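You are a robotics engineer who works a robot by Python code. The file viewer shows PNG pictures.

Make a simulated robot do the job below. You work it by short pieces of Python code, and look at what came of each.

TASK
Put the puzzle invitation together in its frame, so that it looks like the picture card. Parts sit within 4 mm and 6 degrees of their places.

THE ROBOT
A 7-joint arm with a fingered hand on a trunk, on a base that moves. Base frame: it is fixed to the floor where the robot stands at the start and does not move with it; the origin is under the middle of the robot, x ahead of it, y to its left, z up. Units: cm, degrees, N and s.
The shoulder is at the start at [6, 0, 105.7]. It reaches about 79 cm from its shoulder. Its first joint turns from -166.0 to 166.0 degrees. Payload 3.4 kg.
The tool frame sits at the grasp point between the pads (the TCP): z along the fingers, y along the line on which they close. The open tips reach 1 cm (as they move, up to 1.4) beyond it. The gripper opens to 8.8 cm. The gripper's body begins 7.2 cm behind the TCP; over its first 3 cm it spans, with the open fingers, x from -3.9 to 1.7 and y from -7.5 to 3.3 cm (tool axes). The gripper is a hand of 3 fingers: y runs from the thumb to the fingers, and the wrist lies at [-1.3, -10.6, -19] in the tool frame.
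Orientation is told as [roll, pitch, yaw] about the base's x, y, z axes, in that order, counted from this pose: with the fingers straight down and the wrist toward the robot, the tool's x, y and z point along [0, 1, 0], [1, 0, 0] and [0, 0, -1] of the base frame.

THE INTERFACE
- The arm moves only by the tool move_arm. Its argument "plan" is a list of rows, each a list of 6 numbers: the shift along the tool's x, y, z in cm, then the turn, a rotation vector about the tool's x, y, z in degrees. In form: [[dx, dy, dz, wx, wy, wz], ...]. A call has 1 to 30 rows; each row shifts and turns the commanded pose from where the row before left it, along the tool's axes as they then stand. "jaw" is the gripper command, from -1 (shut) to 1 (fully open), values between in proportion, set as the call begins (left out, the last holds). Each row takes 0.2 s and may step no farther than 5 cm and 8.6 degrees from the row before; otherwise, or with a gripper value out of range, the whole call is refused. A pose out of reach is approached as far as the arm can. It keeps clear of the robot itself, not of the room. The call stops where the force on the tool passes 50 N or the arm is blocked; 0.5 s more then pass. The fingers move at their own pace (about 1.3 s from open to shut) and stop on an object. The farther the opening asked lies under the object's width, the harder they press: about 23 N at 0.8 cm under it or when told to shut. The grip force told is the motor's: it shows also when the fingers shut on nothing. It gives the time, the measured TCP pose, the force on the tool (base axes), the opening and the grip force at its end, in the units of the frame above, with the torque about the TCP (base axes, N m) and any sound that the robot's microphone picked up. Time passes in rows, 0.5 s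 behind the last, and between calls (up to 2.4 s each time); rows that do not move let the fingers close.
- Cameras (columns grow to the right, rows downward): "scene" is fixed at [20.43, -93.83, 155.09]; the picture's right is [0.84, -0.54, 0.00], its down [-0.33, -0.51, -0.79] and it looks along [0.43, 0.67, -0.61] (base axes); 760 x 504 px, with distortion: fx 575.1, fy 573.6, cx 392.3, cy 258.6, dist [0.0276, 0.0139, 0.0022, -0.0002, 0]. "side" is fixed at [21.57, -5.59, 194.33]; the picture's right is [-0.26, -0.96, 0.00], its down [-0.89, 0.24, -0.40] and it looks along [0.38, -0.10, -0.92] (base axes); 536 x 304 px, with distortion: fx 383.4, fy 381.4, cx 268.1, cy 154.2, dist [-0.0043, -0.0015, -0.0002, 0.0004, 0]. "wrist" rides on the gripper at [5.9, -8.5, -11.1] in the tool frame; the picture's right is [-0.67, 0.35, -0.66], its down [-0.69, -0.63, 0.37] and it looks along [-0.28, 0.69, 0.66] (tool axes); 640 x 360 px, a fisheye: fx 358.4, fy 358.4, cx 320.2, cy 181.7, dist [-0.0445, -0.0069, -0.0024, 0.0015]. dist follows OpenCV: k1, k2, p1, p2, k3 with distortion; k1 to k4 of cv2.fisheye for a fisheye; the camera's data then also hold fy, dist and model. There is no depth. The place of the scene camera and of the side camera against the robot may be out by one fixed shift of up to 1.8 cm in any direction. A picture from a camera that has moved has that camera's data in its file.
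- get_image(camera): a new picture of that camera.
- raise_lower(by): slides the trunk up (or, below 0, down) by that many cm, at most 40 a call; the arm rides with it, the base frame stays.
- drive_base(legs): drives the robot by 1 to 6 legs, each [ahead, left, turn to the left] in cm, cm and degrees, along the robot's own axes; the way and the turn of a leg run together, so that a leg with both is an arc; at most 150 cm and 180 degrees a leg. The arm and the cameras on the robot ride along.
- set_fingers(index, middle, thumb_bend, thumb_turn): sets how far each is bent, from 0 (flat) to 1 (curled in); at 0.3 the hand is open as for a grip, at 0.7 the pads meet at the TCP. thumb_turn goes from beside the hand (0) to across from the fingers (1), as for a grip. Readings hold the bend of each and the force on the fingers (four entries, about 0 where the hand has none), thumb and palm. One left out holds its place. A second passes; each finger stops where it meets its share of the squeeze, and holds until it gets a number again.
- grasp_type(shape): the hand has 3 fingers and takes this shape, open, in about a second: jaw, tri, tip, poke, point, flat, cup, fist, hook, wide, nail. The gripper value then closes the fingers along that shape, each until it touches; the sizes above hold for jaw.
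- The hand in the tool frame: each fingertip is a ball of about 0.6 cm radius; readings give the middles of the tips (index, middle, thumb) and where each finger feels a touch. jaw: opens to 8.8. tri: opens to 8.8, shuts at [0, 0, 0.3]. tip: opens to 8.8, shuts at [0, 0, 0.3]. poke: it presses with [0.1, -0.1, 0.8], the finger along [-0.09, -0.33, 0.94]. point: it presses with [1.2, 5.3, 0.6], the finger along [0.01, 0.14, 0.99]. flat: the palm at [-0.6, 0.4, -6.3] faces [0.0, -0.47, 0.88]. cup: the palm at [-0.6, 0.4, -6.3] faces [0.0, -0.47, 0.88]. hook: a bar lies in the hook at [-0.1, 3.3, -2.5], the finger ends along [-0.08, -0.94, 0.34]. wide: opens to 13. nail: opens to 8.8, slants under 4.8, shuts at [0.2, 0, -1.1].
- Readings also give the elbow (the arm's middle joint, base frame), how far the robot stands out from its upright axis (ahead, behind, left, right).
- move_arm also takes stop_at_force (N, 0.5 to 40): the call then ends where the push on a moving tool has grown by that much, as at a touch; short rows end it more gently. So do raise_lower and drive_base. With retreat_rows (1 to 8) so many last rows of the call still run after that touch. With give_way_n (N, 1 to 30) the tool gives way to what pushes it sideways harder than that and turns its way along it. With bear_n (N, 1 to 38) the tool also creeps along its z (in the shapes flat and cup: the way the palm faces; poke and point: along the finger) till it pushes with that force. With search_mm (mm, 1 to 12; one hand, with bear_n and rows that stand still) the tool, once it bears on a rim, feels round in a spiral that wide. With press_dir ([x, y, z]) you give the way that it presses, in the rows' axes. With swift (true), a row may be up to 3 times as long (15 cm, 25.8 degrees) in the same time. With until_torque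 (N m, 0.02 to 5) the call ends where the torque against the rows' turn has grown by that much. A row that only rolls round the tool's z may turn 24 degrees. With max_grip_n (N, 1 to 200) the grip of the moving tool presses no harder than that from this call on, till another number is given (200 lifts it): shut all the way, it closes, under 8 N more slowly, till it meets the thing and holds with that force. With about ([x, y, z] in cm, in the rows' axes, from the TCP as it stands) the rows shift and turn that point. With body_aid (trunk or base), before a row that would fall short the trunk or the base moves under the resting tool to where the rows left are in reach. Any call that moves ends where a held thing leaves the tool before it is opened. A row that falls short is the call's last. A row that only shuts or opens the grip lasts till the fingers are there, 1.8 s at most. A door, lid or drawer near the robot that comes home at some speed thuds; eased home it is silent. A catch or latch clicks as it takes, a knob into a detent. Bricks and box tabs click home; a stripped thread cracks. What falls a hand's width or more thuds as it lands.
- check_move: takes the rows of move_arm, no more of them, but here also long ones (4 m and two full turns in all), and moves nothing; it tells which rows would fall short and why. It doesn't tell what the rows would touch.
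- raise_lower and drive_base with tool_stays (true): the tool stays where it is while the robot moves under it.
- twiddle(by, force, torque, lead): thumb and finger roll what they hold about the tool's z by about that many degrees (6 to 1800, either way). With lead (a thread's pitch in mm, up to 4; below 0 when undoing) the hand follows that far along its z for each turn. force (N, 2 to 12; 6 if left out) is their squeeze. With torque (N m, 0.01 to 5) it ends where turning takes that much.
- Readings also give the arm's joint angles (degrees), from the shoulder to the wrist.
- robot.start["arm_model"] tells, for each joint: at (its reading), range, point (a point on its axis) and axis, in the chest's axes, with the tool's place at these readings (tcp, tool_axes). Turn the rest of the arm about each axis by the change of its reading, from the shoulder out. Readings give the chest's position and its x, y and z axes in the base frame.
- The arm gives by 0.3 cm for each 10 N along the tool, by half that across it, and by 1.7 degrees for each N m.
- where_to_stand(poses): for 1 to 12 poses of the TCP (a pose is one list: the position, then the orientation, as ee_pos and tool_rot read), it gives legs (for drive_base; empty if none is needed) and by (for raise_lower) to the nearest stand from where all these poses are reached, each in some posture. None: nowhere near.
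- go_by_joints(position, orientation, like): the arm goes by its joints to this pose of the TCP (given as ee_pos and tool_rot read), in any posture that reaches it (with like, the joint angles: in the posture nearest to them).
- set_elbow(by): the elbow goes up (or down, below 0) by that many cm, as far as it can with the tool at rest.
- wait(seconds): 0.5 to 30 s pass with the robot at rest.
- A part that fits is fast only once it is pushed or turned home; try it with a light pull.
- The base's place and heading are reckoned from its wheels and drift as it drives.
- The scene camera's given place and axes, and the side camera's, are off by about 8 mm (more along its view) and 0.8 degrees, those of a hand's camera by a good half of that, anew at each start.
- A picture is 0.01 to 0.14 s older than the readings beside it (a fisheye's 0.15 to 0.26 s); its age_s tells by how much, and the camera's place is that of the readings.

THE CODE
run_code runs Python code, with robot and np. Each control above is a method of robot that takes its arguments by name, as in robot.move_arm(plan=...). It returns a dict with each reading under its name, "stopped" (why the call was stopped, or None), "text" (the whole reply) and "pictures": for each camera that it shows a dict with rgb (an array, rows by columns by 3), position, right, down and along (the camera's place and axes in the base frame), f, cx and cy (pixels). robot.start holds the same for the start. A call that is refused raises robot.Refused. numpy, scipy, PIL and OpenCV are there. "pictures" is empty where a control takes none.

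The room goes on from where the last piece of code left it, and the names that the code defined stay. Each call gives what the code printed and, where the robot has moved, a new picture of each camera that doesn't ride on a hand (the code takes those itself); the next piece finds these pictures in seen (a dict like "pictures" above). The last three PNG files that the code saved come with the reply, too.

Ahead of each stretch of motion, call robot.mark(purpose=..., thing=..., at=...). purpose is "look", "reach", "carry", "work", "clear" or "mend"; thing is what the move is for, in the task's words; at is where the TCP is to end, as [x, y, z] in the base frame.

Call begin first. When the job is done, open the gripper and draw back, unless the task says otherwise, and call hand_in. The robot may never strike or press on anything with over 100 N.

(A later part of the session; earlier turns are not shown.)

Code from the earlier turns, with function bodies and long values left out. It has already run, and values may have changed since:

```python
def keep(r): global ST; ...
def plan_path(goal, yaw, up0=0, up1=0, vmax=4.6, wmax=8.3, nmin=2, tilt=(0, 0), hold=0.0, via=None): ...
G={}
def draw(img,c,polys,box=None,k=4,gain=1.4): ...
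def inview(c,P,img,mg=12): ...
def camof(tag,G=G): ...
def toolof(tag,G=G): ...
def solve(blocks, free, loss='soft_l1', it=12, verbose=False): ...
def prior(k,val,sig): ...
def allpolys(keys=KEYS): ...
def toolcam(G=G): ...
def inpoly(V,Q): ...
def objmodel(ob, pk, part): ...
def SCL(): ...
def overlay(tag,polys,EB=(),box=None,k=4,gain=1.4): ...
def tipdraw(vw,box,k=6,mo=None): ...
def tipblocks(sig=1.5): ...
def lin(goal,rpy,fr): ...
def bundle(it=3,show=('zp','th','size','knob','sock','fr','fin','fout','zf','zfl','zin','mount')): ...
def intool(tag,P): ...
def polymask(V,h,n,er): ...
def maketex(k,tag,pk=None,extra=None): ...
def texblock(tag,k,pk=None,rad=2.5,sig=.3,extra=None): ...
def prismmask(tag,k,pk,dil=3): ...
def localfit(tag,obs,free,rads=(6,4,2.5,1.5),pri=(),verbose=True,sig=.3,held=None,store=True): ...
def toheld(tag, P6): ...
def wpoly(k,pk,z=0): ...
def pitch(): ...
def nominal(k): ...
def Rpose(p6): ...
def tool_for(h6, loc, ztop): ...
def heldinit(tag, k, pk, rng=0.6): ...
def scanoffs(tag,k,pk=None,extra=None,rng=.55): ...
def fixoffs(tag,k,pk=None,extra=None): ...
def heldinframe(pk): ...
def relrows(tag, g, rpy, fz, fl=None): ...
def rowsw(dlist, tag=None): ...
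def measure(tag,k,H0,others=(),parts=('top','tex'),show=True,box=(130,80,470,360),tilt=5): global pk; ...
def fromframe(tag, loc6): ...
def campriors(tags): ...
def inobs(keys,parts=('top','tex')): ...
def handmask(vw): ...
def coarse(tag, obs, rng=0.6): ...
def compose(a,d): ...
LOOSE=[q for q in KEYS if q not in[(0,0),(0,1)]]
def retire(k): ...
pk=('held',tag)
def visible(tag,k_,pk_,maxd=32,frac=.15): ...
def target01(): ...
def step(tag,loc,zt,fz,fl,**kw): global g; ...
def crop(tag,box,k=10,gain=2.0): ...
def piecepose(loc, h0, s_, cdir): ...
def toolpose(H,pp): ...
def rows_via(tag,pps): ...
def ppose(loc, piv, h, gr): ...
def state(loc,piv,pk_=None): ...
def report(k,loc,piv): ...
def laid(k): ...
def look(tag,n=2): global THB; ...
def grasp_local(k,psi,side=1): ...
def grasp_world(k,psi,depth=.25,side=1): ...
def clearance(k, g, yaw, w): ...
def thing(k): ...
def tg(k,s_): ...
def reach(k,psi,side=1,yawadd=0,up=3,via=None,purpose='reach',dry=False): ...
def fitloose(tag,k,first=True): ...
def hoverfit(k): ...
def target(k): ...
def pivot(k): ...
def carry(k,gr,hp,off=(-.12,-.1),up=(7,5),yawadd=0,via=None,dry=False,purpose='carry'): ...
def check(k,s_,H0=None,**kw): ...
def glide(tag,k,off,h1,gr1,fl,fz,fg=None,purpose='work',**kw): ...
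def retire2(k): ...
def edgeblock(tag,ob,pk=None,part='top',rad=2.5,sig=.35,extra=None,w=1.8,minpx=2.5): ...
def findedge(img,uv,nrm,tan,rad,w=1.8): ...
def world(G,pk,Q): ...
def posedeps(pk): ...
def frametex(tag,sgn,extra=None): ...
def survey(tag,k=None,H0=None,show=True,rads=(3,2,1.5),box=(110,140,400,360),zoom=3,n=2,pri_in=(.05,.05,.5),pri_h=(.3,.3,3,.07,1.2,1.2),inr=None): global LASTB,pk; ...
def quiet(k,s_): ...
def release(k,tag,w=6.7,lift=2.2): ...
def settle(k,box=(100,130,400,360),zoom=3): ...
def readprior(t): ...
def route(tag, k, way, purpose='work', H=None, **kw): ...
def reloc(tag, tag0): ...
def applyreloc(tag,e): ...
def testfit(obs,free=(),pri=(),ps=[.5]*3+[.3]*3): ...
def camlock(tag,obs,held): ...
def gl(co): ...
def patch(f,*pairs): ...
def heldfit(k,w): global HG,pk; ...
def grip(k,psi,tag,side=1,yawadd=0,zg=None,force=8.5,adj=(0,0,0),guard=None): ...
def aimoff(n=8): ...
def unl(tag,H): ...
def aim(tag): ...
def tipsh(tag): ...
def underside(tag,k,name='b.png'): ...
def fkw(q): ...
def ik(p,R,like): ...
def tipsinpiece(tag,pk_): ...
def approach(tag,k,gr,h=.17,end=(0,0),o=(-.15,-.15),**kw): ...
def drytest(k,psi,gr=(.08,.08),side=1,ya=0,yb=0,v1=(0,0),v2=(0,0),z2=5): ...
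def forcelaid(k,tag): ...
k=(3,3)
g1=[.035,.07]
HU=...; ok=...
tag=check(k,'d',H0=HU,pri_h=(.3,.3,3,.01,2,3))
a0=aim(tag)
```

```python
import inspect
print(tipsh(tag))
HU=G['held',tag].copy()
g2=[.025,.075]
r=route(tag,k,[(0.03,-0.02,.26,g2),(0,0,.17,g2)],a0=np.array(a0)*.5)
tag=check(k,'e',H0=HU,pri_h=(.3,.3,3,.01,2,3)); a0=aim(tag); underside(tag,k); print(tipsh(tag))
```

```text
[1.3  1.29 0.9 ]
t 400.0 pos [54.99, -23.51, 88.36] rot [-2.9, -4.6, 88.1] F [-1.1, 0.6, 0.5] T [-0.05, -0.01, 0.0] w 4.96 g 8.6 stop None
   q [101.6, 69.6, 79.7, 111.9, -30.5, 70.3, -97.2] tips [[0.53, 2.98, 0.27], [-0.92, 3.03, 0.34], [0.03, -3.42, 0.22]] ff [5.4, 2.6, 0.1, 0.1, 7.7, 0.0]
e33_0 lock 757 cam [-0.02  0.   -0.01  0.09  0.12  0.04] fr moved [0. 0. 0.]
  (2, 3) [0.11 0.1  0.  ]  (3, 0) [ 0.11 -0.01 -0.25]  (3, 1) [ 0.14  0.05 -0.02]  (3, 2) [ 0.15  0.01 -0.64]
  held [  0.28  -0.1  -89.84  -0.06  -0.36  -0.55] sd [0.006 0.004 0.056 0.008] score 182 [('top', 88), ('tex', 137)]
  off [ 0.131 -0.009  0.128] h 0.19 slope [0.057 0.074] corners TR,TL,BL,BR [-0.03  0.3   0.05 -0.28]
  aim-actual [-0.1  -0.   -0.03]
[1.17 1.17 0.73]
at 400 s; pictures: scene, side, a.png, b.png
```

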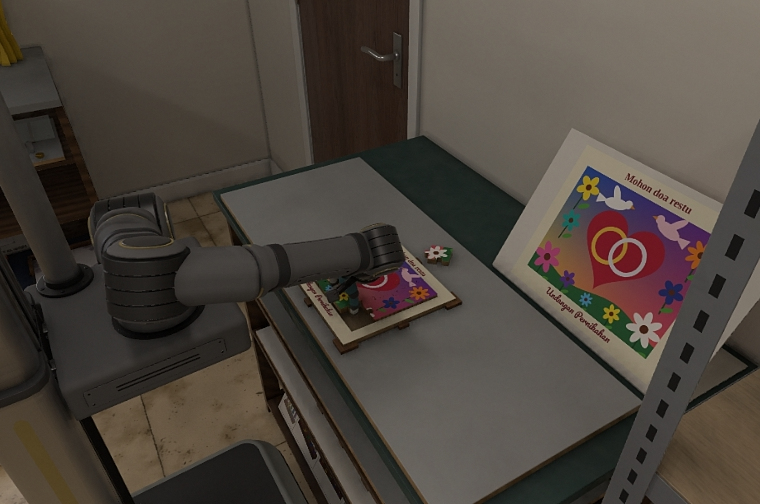

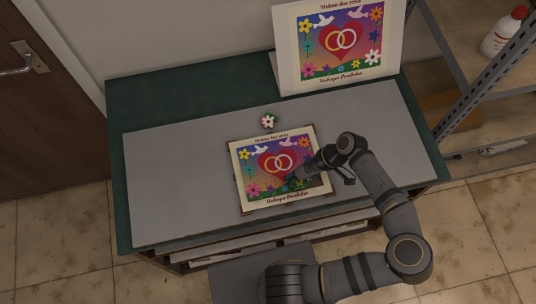

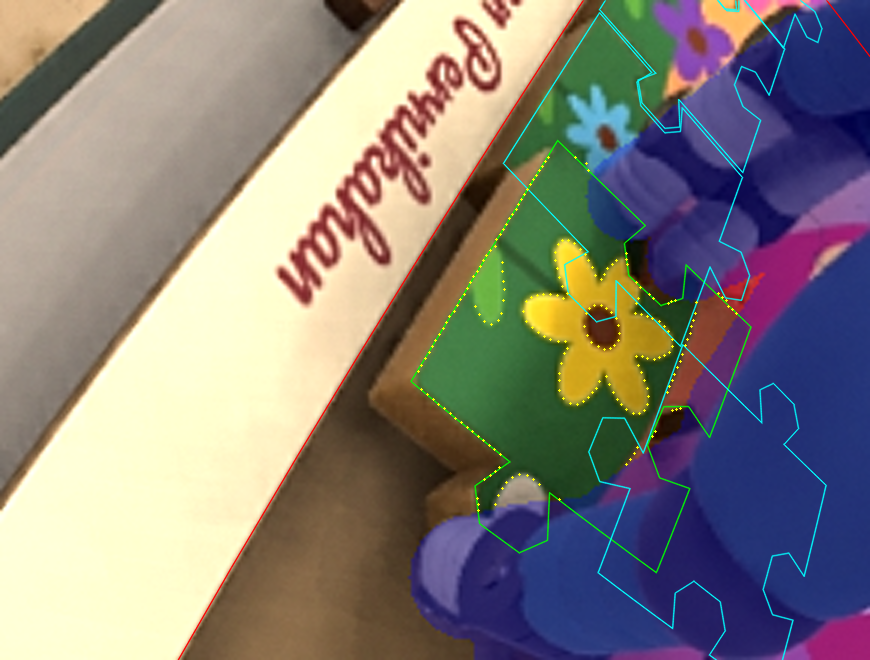

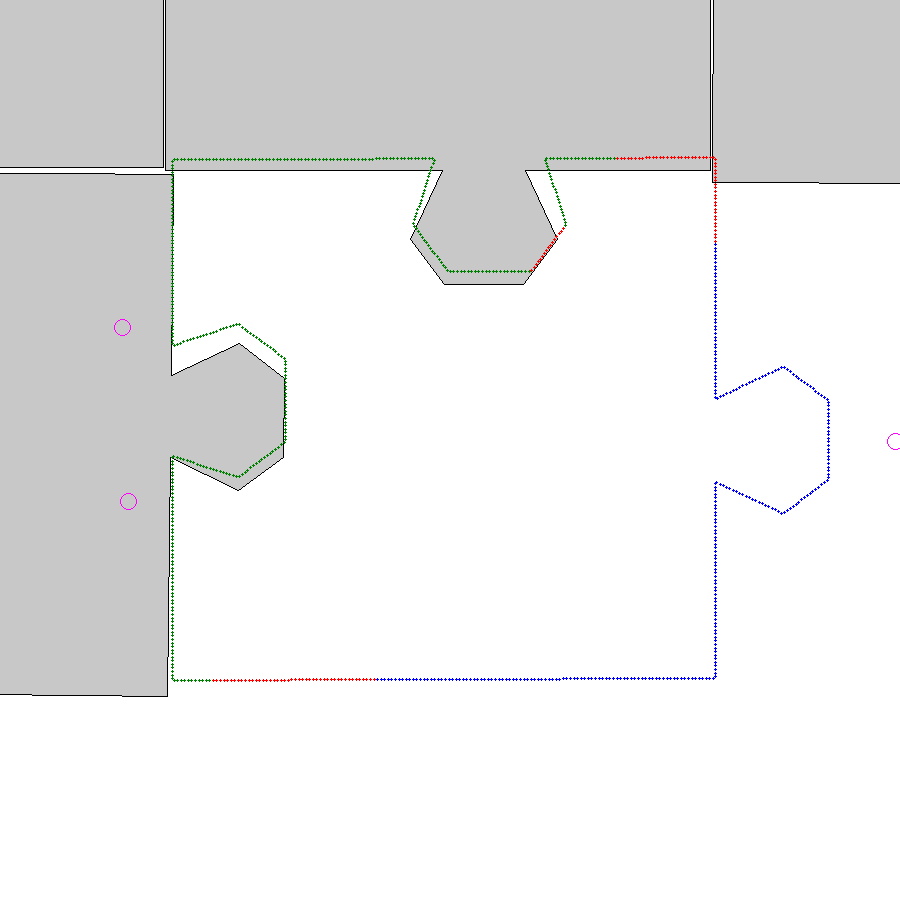

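```python
Hn=G['held',tag].copy(); Hn[4:]=HU[4:]
s_=unl(tag,Hn)
r=route(tag,k,[(0.04,0,.17,g2),(-0.01,0,.13,g2)],H=Hn,a0=np.array(a0)*.5,stop_at_force=4)
tag=check(k,'f',H0=Hn,pri_h=(.3,.3,3,.01,2,3)); a0=aim(tag); underside(tag,k); print(tipsh(tag))
```

```text
unloaded [ 0.103 -0.004  0.237] 0.176 [0.033 0.077]
t 401.2 pos [54.75, -23.49, 88.41] rot [-2.1, -4.3, 87.6] F [-0.4, -0.3, 0.3] T [0.01, -0.04, -0.01] w 5.16 g 8.8 stop None
   q [101.5, 69.3, 79.5, 112.0, -30.4, 70.2, -96.5] tips [[0.53, 2.98, 0.27], [-0.92, 3.03, 0.34], [0.12, -3.44, 0.28]] ff [4.9, 2.7, 0.0, 0.0, 7.7, 0.0]
f33_0 lock 751 cam [ 0.12 -0.   -0.03  0.15  0.01  0.02] fr moved [0. 0. 0.]
  (2, 3) [0.11 0.1  0.  ]  (3, 0) [ 0.11 -0.01 -0.26]  (3, 1) [0.14 0.05 0.03]  (3, 2) [ 0.15 -0.   -0.47]
  held [  0.26  -0.13 -89.1   -0.07  -0.07  -0.98] sd [0.006 0.004 0.058 0.008] score 177 [('top', 85), ('tex', 134)]
  off [0.07  0.006 0.305] h 0.154 slope [0.054 0.075] corners TR,TL,BL,BR [-0.08  0.26  0.03 -0.31]
  aim-actual [-0.03  0.01 -0.02]
[1.14 1.13 0.65]
at 401 s; pictures: scene, side, a.png, b.png
```

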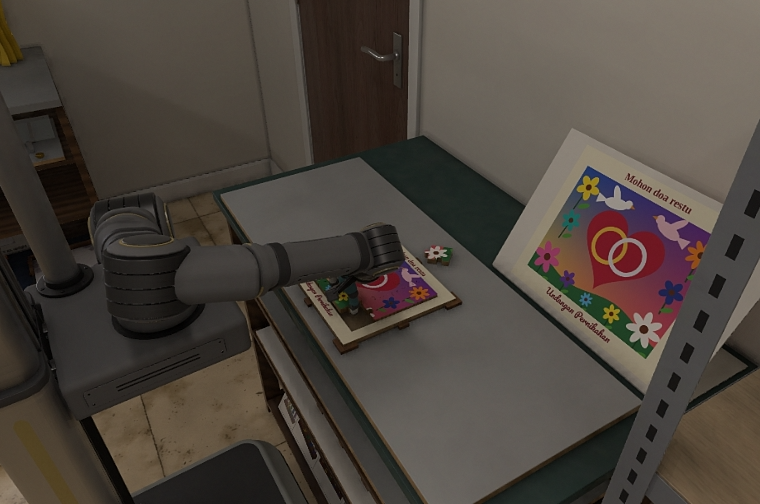

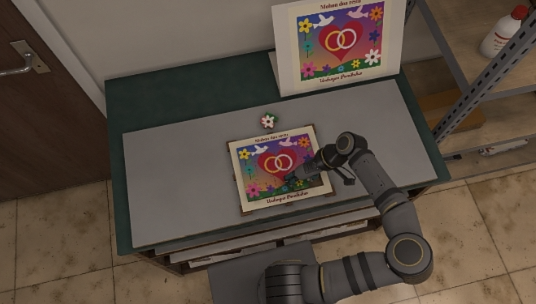

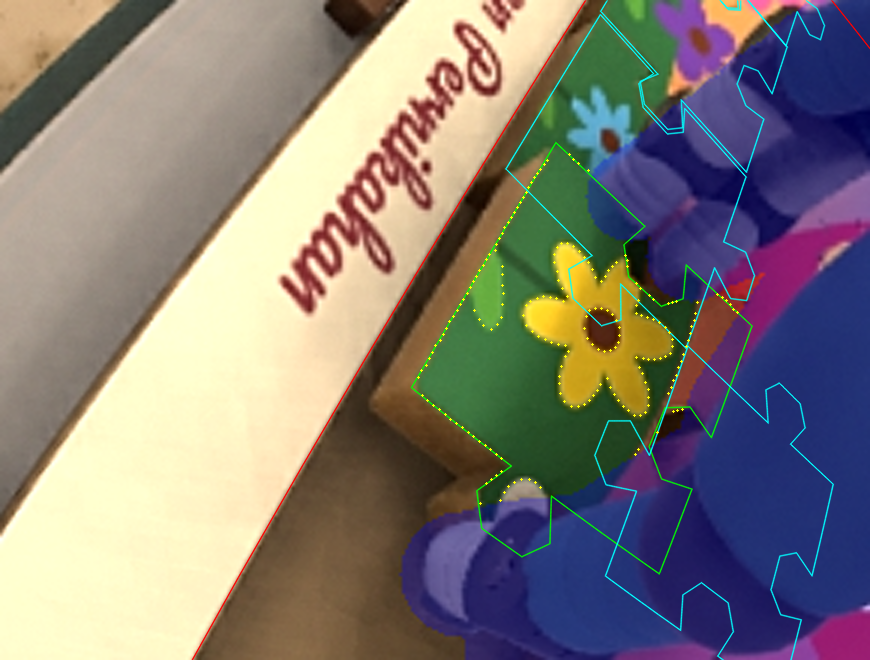

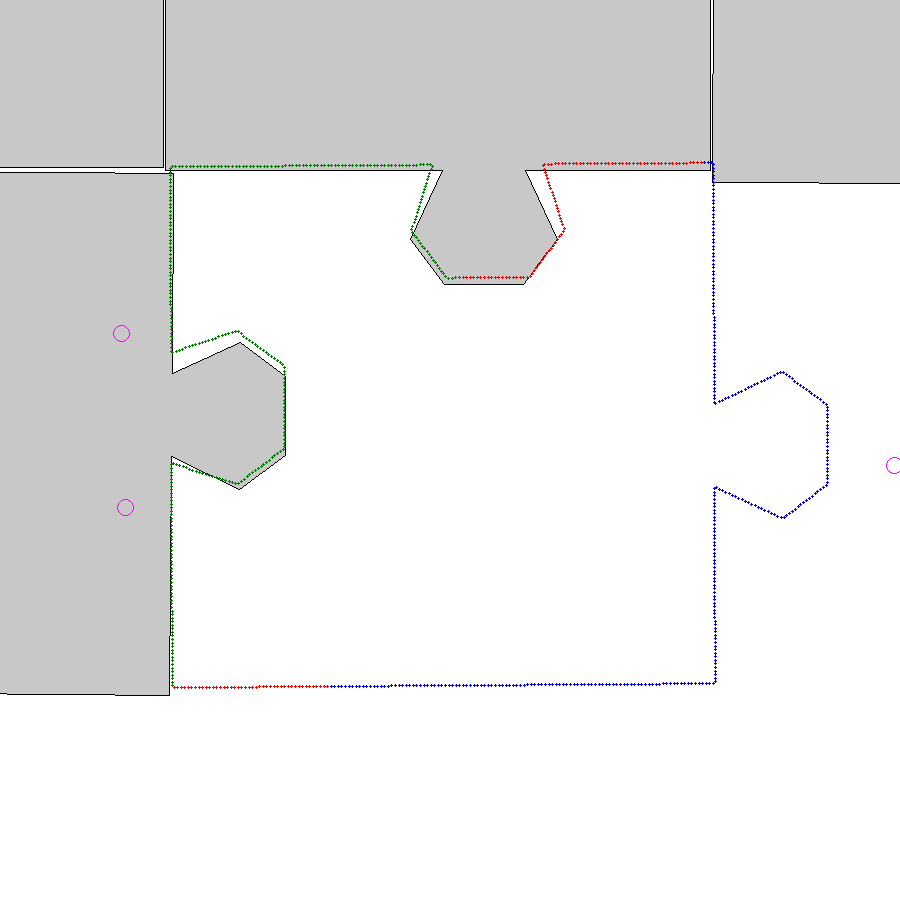

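```python
Hn=G['held',tag].copy(); Hn[5]=HU[5]*.5+Hn[5]*.5
s_=unl(tag,Hn)
r=route(tag,k,[(0.0,0,.15,[.035,.075]),(-0.04,-0.01,.12,[.035,.075]),(-0.04,-0.01,.05,[.03,.075])],H=Hn,a0=np.array(a0)*.5,ya=-.2,stop_at_force=4)
tag=check(k,'g',H0=Hn,pri_h=(.3,.3,3,.01,2,3)); a0=aim(tag); underside(tag,k); print(tipsh(tag))
```

```text
unloaded [0.052 0.007 0.374] 0.141 [0.038 0.075]
t 402.6 pos [54.88, -23.45, 88.14] rot [-1.8, -4.6, 87.0] F [0.4, 0.4, 0.8] T [0.02, -0.01, 0.01] w 5.06 g 8.6 stop None
   q [101.5, 69.3, 79.2, 112.1, -30.2, 70.0, -96.2] tips [[0.53, 2.98, 0.27], [-0.92, 3.03, 0.34], [0.0, -3.31, 0.28]] ff [5.3, 3.0, 0.1, 0.0, 8.4, 0.1]
g33_1 lock 745 cam [0.01 0.05 0.03 0.11 0.07 0.08] fr moved [0. 0. 0.]
  (2, 3) [0.11 0.1  0.  ]  (3, 0) [ 0.1  -0.02 -0.29]  (3, 1) [ 0.14  0.05 -0.16]  (3, 2) [ 0.14  0.03 -0.6 ]
  held [  0.26  -0.15 -88.71  -0.08   0.14   0.2 ] sd [0.006 0.004 0.058 0.008] score 180 [('top', 86), ('tex', 133)]
  off [0.019 0.076 0.369] h -0.002 slope [0.028 0.083] corners TR,TL,BL,BR [-0.3   0.07 -0.05 -0.42]
  aim-actual [-0.1  -0.1   0.04]
[1.02 0.99 0.51]
at 403 s; pictures: scene, side, a.png, b.png
```

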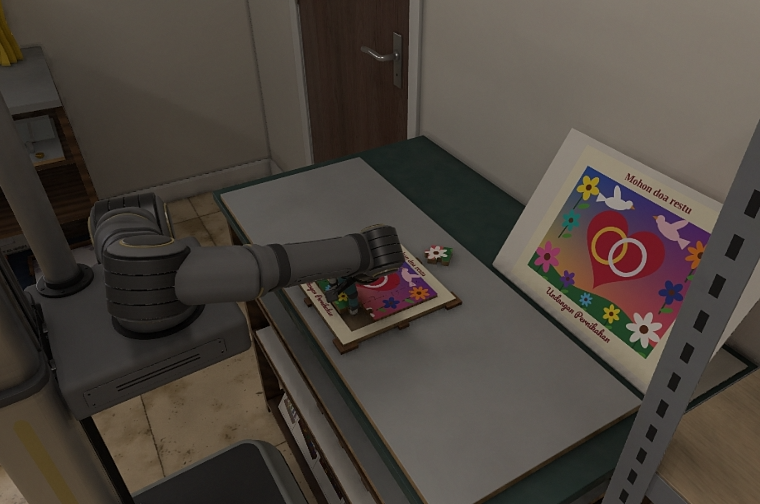

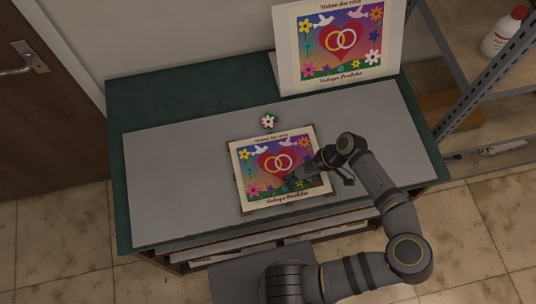

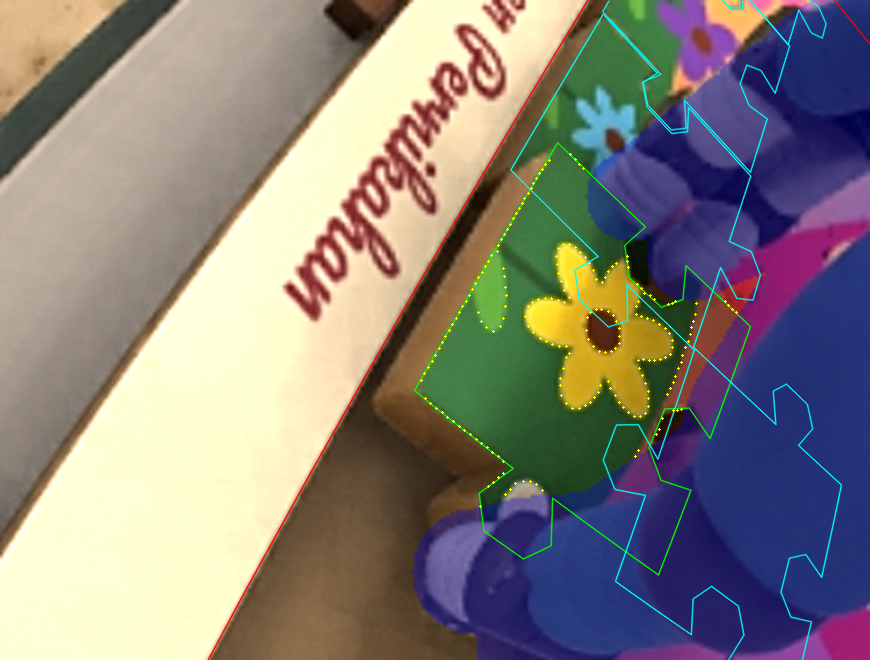

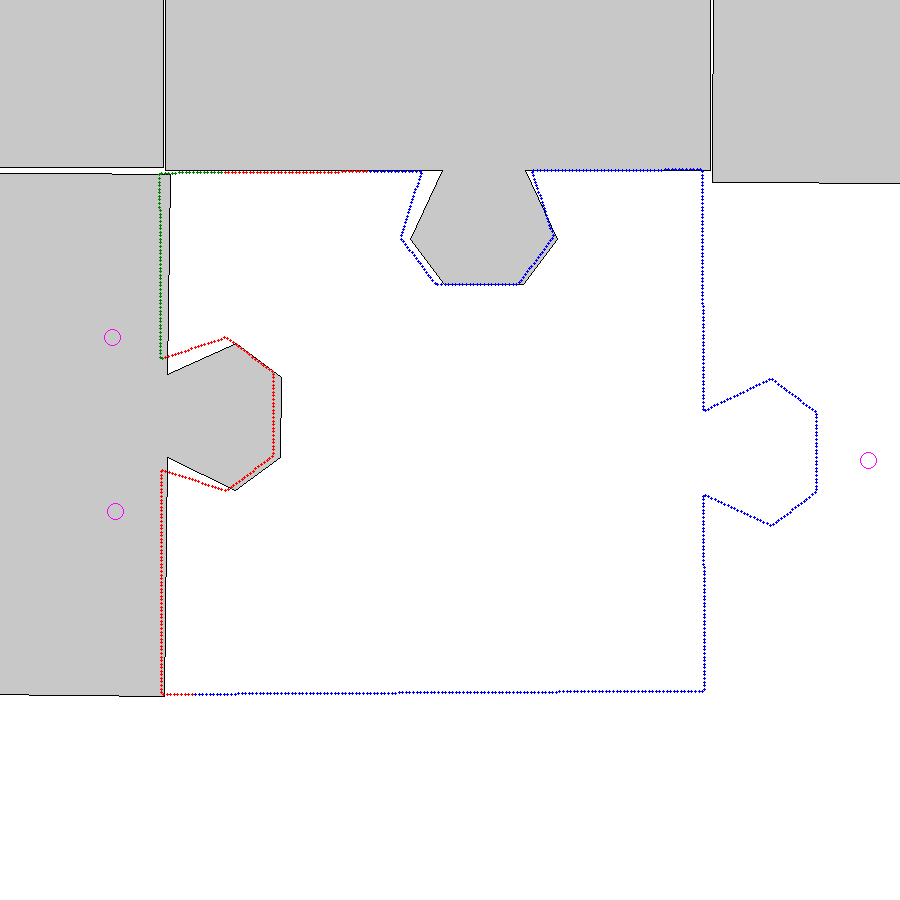

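```python
Hn=G['held',tag].copy()
r=route(tag,k,[(0.0,0.02,.0,[.028,.083]),(0,-0.015,-.04,[.025,.083]),(0,-0.015,-.17,[.02,.08])],H=Hn,a0=np.array(a0)*.7,ya=-.3,stop_at_force=3.5)
tag=check(k,'h',H0=Hn,pri_h=(.3,.3,3,.01,2,3)); a0=aim(tag); underside(tag,k); print(tipsh(tag))
```

```text
t 404.0 pos [54.76, -23.56, 88.04] rot [-1.1, -4.4, 86.4] F [0.7, 0.4, -0.2] T [-0.03, -0.02, 0.0] w 4.96 g 8.1 stop None
   q [101.2, 69.2, 78.7, 111.8, -30.3, 69.9, -95.7] tips [[0.53, 2.98, 0.27], [-0.92, 3.03, 0.34], [0.12, -3.35, 0.28]] ff [5.5, 2.6, 0.1, 0.0, 8.0, 0.0]
h33_1 lock 779 cam [ 0.08  0.03 -0.03  0.13  0.01  0.06] fr moved [0. 0. 0.]
  (2, 0) [ 0.12 -0.04  0.39]  (2, 3) [0.11 0.1  0.  ]  (3, 0) [ 0.1  -0.02 -0.37]  (3, 1) [ 0.14  0.05 -0.21]  (3, 2) [ 0.16  0.03 -0.13]
  held [  0.28  -0.14 -89.1   -0.08   0.06   0.48] sd [0.006 0.004 0.06  0.008] score 174 [('top', 84), ('tex', 132)]
  off [ 0.052 -0.071 -0.748] h -0.205 slope [0.012 0.079] corners TR,TL,BL,BR [-0.51 -0.15 -0.21 -0.57]
  aim-actual [-0.11  0.01  0.04]
[0.83 0.8  0.33]
at 404 s; pictures: scene, side, a.png, b.png
```

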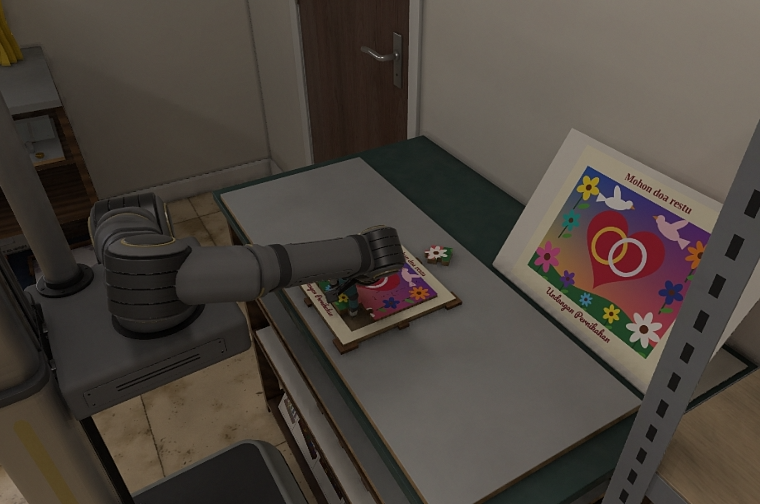

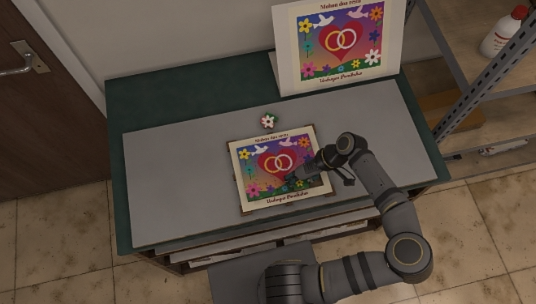

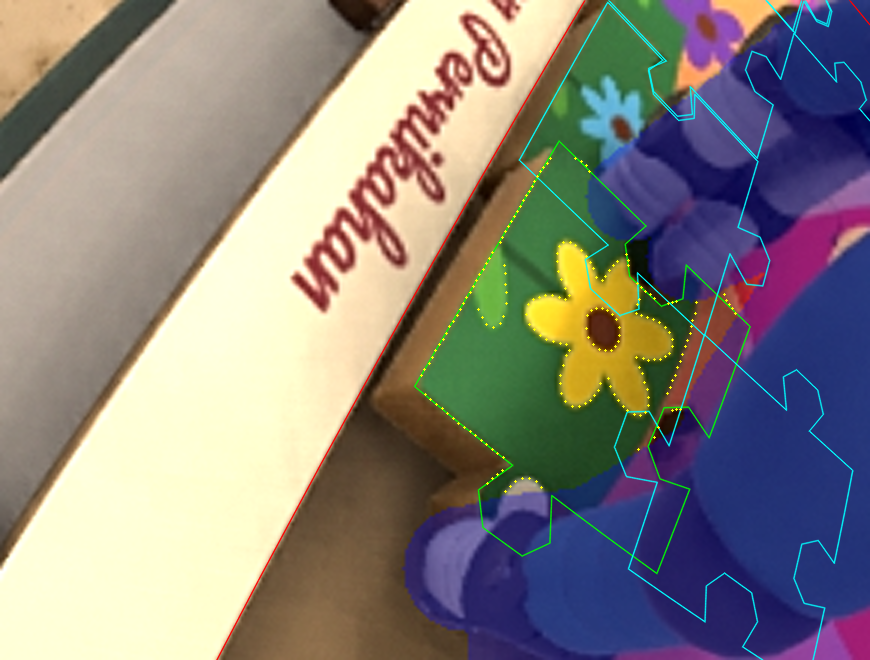

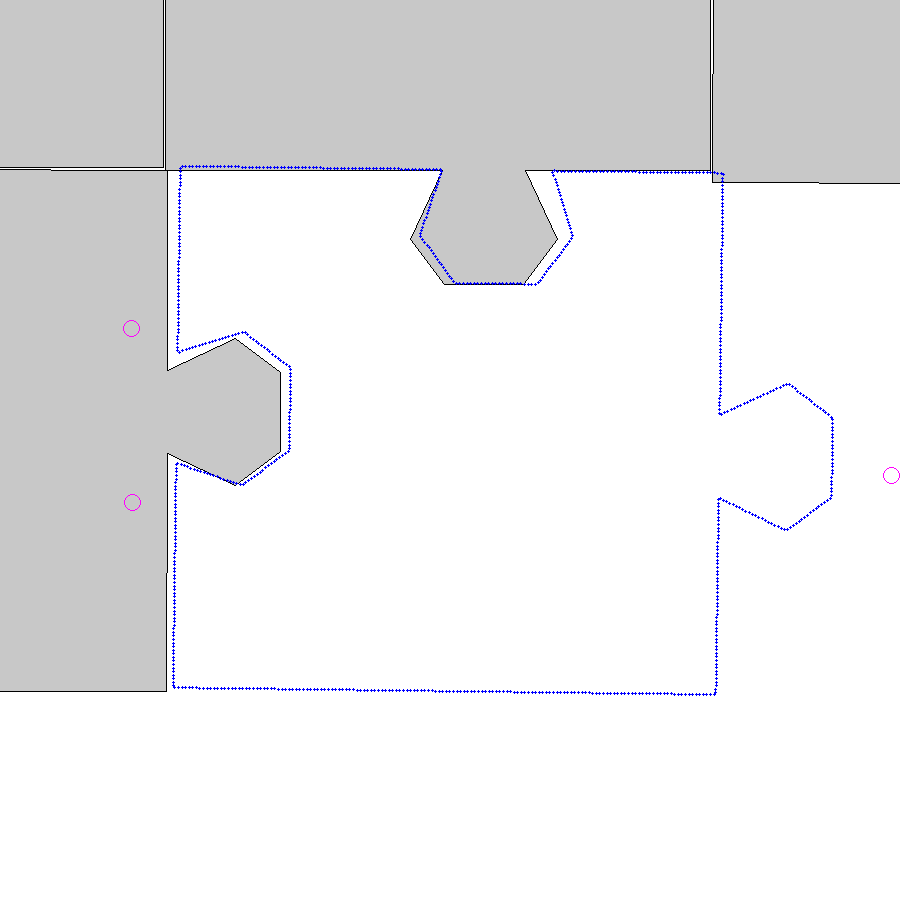

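```python
tag=release(k,tag,w=6.5)
```

```text
t 406.9 pos [54.49, -23.37, 90.25] rot [-0.1, 0.1, 86.5] F [1.5, 1.3, -0.1] T [0.0, -0.01, -0.03] w 6.5 g 0.2 stop None
   q [101.6, 64.0, 82.1, 113.6, -29.8, 70.3, -92.1] tips [[0.5, 3.75, 0.33], [-0.87, 3.94, 0.43], [0.1, -3.99, 0.28]] ff [0.1, 0.0, 0.0, 0.0, 0.0, 0.0]
r33_0 lock 696 cam [ 0.11 -0.02 -0.04 -0.03  0.07 -0.05] fr moved [0. 0. 0.]
  (2, 2) [ 0.14  0.01 -0.04]*  (2, 3) [0.11 0.1  0.  ]  (3, 0) [ 0.11  0.   -0.27]  (3, 1) [ 0.14  0.06 -0.05]  (3, 2) [ 0.13  0.03 -0.94]
  held [  0.23  -0.29 -88.65  -3.04  -0.06   0.06] sd [0.012 0.008 0.072 0.02 ] score 179 [('top', 84), ('tex', 136)]
  top corners over laid level [0.03 0.01 0.01 0.03] off nominal [ 0.08 -0.   -0.32]
  LAID
r33_0 lock 976 cam [ 0.11 -0.02 -0.04 -0.01  0.08 -0.05] fr moved [0. 0. 0.]
  (2, 2) [ 0.14 -0.    0.02]  (2, 3) [0.11 0.1  0.  ]  (3, 0) [ 0.11  0.   -0.27]  (3, 1) [ 0.14  0.06 -0.03]  (3, 2) [ 0.13  0.03 -0.97]  (3, 3) [ 0.08  0.   -0.27]
at 407 s; pictures: scene, side, a.png
```

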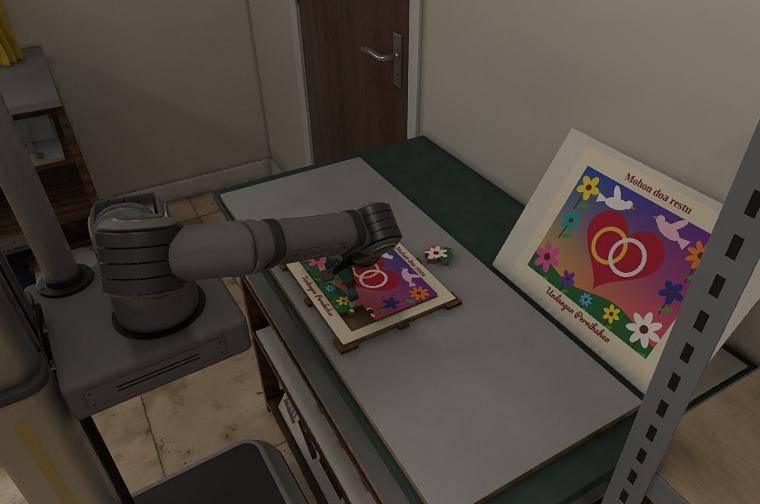

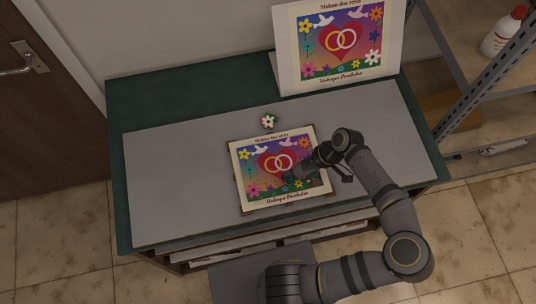

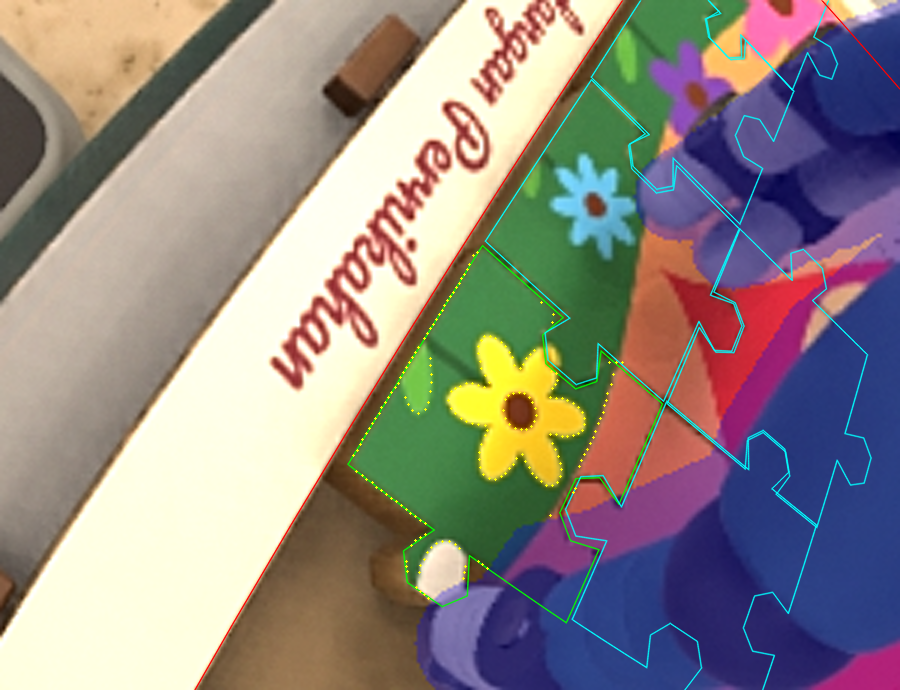

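```python
k=(3,4)
print(LOOSE, G.get(('lo',k)))
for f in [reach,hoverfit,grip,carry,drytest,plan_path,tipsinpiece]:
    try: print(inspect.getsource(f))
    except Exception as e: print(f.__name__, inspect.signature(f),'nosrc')
for args in [dict(psi=180,yb=-360),dict(psi=180),dict(psi=-90,side=1),dict(psi=90,side=1)]:
    print(args)
    try: drytest(k,**args)
    except Exception as e: print('err',e)
```

```text
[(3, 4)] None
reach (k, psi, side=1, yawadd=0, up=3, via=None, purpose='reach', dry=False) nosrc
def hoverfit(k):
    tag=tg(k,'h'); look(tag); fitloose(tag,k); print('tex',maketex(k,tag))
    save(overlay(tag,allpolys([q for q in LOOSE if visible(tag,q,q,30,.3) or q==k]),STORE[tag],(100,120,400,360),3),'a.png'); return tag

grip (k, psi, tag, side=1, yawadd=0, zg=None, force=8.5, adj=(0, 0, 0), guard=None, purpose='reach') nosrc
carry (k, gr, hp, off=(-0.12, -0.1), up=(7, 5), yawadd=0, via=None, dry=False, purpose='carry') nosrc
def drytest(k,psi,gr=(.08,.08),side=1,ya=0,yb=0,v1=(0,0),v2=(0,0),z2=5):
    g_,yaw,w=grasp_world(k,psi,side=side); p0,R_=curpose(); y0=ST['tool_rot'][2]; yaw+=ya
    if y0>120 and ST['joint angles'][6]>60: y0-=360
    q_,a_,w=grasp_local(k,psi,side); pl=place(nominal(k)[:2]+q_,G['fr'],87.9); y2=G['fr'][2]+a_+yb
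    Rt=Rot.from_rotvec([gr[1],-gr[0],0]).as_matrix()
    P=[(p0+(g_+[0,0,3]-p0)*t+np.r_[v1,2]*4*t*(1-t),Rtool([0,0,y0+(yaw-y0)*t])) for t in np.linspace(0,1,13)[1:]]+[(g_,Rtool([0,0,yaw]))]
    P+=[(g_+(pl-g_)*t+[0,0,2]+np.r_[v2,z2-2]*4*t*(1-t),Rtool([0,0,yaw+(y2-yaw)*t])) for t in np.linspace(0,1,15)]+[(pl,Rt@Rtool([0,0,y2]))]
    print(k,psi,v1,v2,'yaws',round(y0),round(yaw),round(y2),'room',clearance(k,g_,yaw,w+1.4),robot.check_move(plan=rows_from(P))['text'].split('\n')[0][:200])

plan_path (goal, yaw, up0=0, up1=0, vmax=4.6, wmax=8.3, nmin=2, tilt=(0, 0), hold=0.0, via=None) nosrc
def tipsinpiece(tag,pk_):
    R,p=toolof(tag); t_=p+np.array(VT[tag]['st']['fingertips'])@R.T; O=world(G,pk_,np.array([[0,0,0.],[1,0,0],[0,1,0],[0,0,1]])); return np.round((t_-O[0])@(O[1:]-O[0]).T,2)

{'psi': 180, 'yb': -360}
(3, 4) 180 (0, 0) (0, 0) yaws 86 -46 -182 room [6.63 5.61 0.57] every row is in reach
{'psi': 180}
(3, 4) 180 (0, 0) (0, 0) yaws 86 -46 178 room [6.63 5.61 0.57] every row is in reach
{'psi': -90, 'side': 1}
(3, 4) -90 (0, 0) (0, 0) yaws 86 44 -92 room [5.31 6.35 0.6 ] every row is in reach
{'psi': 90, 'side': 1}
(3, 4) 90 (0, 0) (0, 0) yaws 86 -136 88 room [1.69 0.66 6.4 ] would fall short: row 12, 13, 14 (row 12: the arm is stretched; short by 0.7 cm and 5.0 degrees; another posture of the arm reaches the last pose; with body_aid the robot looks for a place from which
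at 407 s; pictures: scene, side
```

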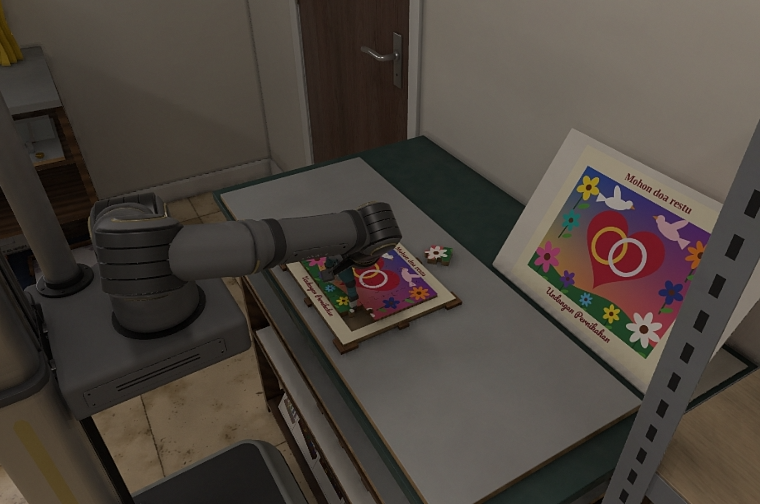

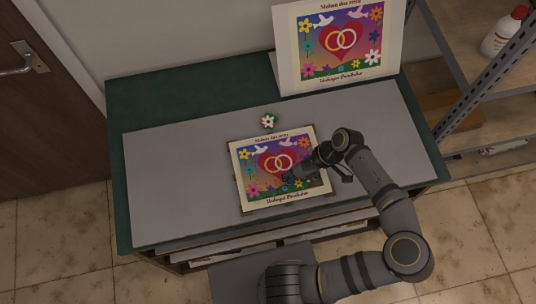

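```python
r=reach(k,180)
tag=hoverfit(k)
g_,yaw,w=grasp_world(k,180,side=1); print(g_,yaw,w,clearance(k,g_,yaw,w+1.4))
```

```text
to [ 77.8  -20.02  89.22] -46.3 rows 21 room [6.63 5.61 0.57]
t 411.2 pos [78.1, -20.27, 89.07] rot [-0.3, -0.3, -46.6] F [0.4, -0.4, 0.3] T [0.0, -0.01, 0.0] w 6.55 g 0.0 stop None
   q [-8.7, 35.6, -15.5, 95.5, -38.0, 27.4, 75.2] tips [[0.51, 3.92, 0.29], [-0.87, 3.94, 0.43], [0.13, -3.92, 0.28]] ff [0.0, 0.1, 0.0, 0.0, 0.1, 0.1]
coarse [ 4.17  0.05 -0.05]
offsets {}
rms 0.4250570509771242 n 158 it 2
cam [ 0.05 -0.05 -0.02 -0.09  0.12  0.05] piece [ 78.02 -20.19 133.51] with [(3, 4)]
tex 137
[ 77.78110799 -20.0313531   86.62210106] -46.49401496824453 5.296268704380584 [6.6  5.58 0.56]
at 411 s; pictures: scene, side, a.png
```

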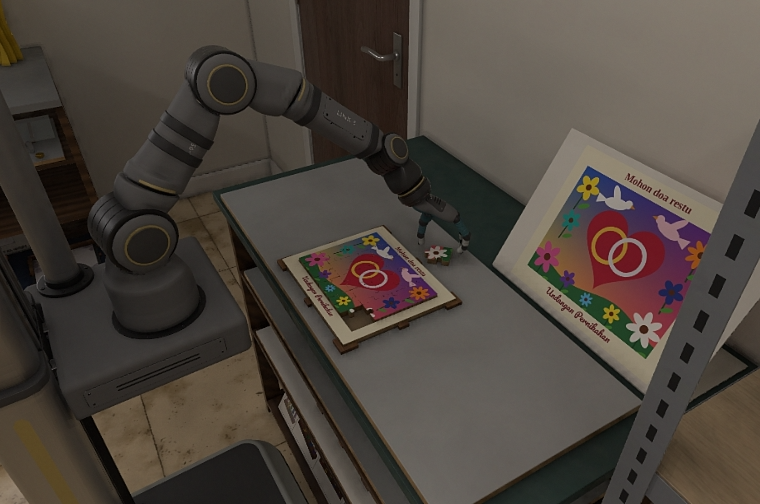

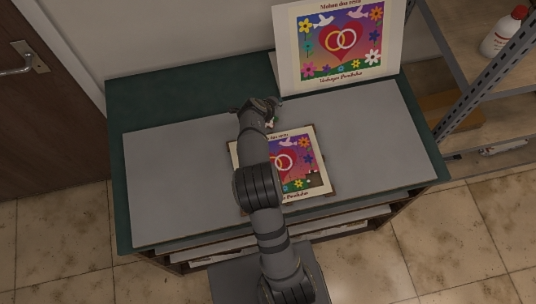

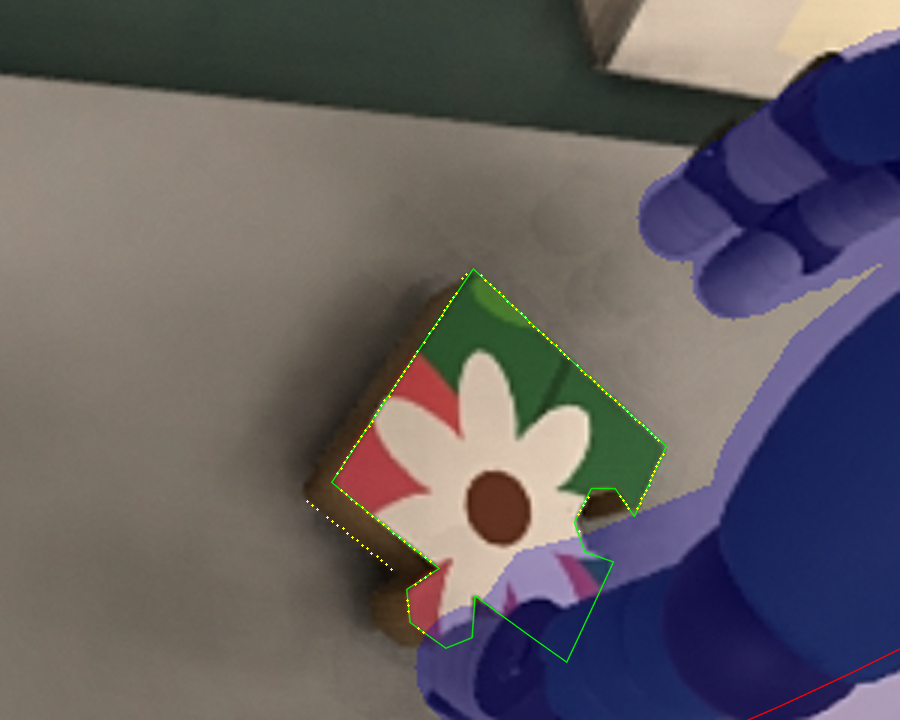

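```python
ok=grip(k,180,tag,zg=86.61)
print(ok, HG, pk); print(tipsinpiece(pk[1],pk))
```

```text
t 412.7 pos [77.78, -19.72, 86.73] rot [0.1, 0.1, -46.5] F [-0.8, 0.3, 0.2] T [0.01, 0.03, 0.0] w 6.55 g 0.1 stop None
   q [-10.3, 38.2, -16.9, 96.7, -38.7, 24.4, 78.3] tips [[0.51, 3.92, 0.29], [-0.87, 3.94, 0.43], [0.13, -3.92, 0.28]] ff [0.0, 0.0, 0.0, 0.0, 0.0, 0.1]
to go [-0.157  0.178  0.12 ]
t 414.1 pos [77.7, -20.0, 86.54] rot [0.1, 0.1, -46.5] F [-0.9, 0.8, -0.3] T [0.0, -0.01, 0.01] w 4.81 g 8.9 stop None
   q [-10.1, 38.4, -16.9, 96.7, -38.7, 24.1, 78.2] tips [[0.52, 2.9, 0.31], [-0.87, 3.0, 0.29], [0.1, -3.16, 0.19]] ff [5.2, 2.4, 0.0, 0.0, 7.6, 0.1]
held [  0.31   0.05 180.39   0.09   0.4    0.38] depth [0.4  0.38 0.28] score 215
True [  0.30615739   0.05146218 180.3898498    0.09054253   0.40452186   0.38230323] ('held', 'g34_0')
[[-2.59 -0.45 -0.41]
 [-2.68  0.94 -0.41]
 [ 3.47 -0.07 -0.26]]
at 414 s; pictures: scene, side, a.png
```

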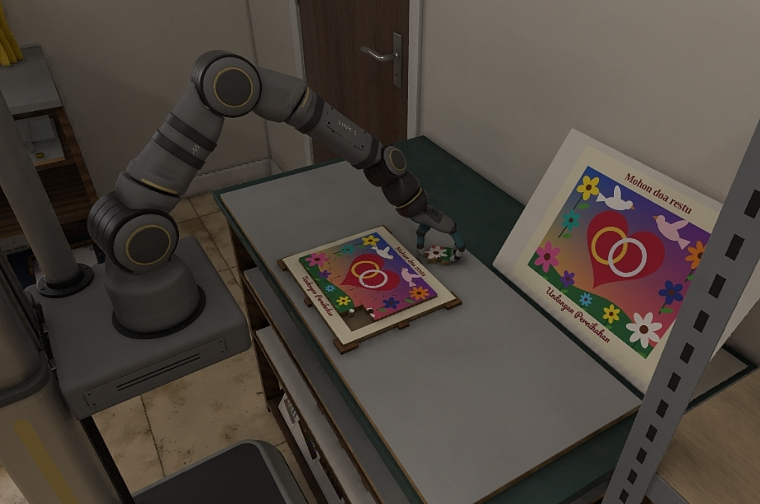

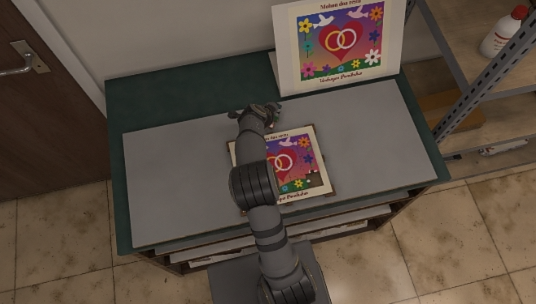

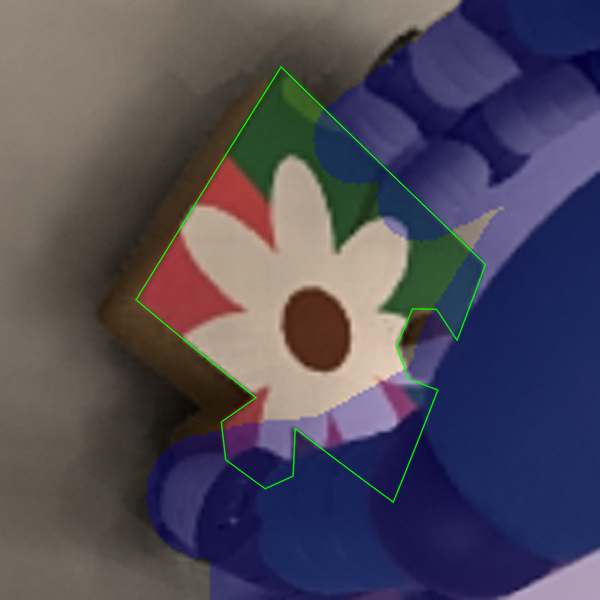

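```python
g1=[.075,.03]
print(target(k)-nominal(k))
print(carry(k,g1,1.0,off=(-.1,-.05),dry=True))
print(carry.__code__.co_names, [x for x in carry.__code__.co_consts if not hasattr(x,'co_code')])
```

```text
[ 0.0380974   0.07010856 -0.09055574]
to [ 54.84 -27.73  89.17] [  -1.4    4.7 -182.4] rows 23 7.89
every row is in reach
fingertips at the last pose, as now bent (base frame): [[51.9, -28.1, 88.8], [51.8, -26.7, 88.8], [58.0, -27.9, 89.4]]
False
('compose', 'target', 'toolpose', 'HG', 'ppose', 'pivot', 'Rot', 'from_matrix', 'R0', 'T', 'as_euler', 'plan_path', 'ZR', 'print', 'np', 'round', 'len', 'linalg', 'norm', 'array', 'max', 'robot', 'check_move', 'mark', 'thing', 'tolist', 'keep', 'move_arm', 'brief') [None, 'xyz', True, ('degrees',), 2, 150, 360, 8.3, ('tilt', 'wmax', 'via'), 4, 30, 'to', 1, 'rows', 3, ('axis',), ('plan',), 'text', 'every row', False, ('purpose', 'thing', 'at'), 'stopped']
at 414 s; pictures: scene, side
```

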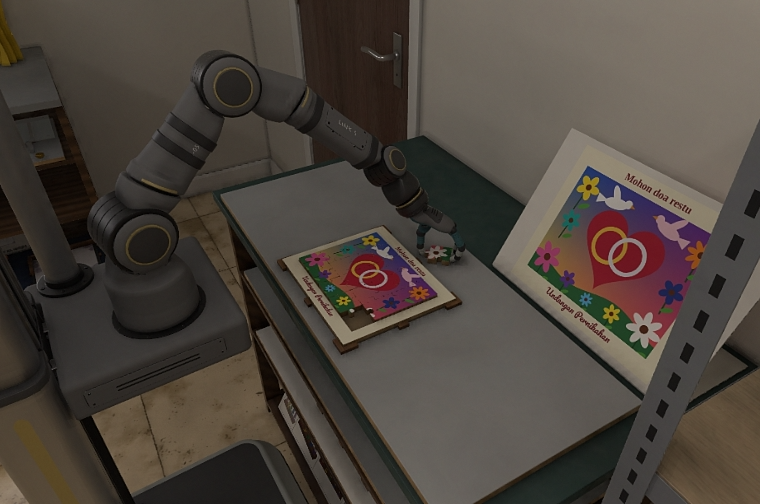

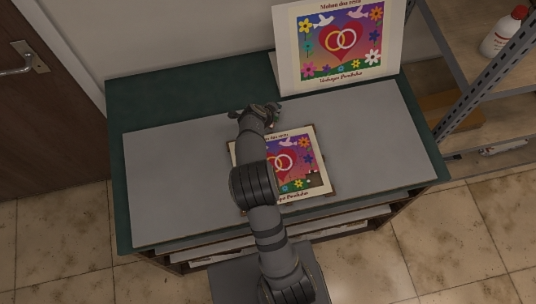

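```python
ok=carry(k,g1,1.0,off=(-.1,-.05))
print(ok)
tag=check(k,'c'); a0=aim(tag); underside(tag,k); print(tipsh(tag)); print(tipsinpiece(tag,('held',tag)))
```

```text
to [ 54.84 -27.73  89.17] [  -1.4    4.7 -182.4] rows 23 7.89
t 418.8 pos [54.76, -27.63, 89.43] rot [-1.5, 4.7, 177.2] F [-0.1, 0.3, 0.5] T [-0.03, 0.01, 0.0] w 4.79 g 8.5 stop None
   q [-5.4, 33.5, -35.9, 102.9, 5.5, 79.0, 148.8] tips [[0.54, 2.84, 0.41], [-0.87, 3.0, 0.29], [0.1, -3.16, 0.19]] ff [5.5, 2.7, 0.0, 0.0, 8.1, 0.0]
True
c34_0 lock 181 cam [-0.01 -0.1   0.02  0.08 -0.14 -0.01] fr moved [0. 0. 0.]
  (2, 4) [0.1  0.01 0.4 ]*  (3, 3) [ 0.08  0.   -0.27]
  held [  0.29   0.06 180.27   0.09   1.62  -0.52] sd [0.007 0.004 0.057 0.009] score 219 [('top', 87), ('tex', 126), ('bot', 60)]
  off [-0.22   0.01  -0.658] h 1.295 slope [0.093 0.056] corners TR,TL,BL,BR [1.23 1.49 1.08 0.83]
  aim-actual [ 0.04  0.03 -0.07]
[1.61 1.75 2.34]
[[-2.56 -0.48 -0.47]
 [-2.71  0.94 -0.39]
 [ 3.45 -0.06 -0.31]]
at 419 s; pictures: scene, side, a.png, b.png
```

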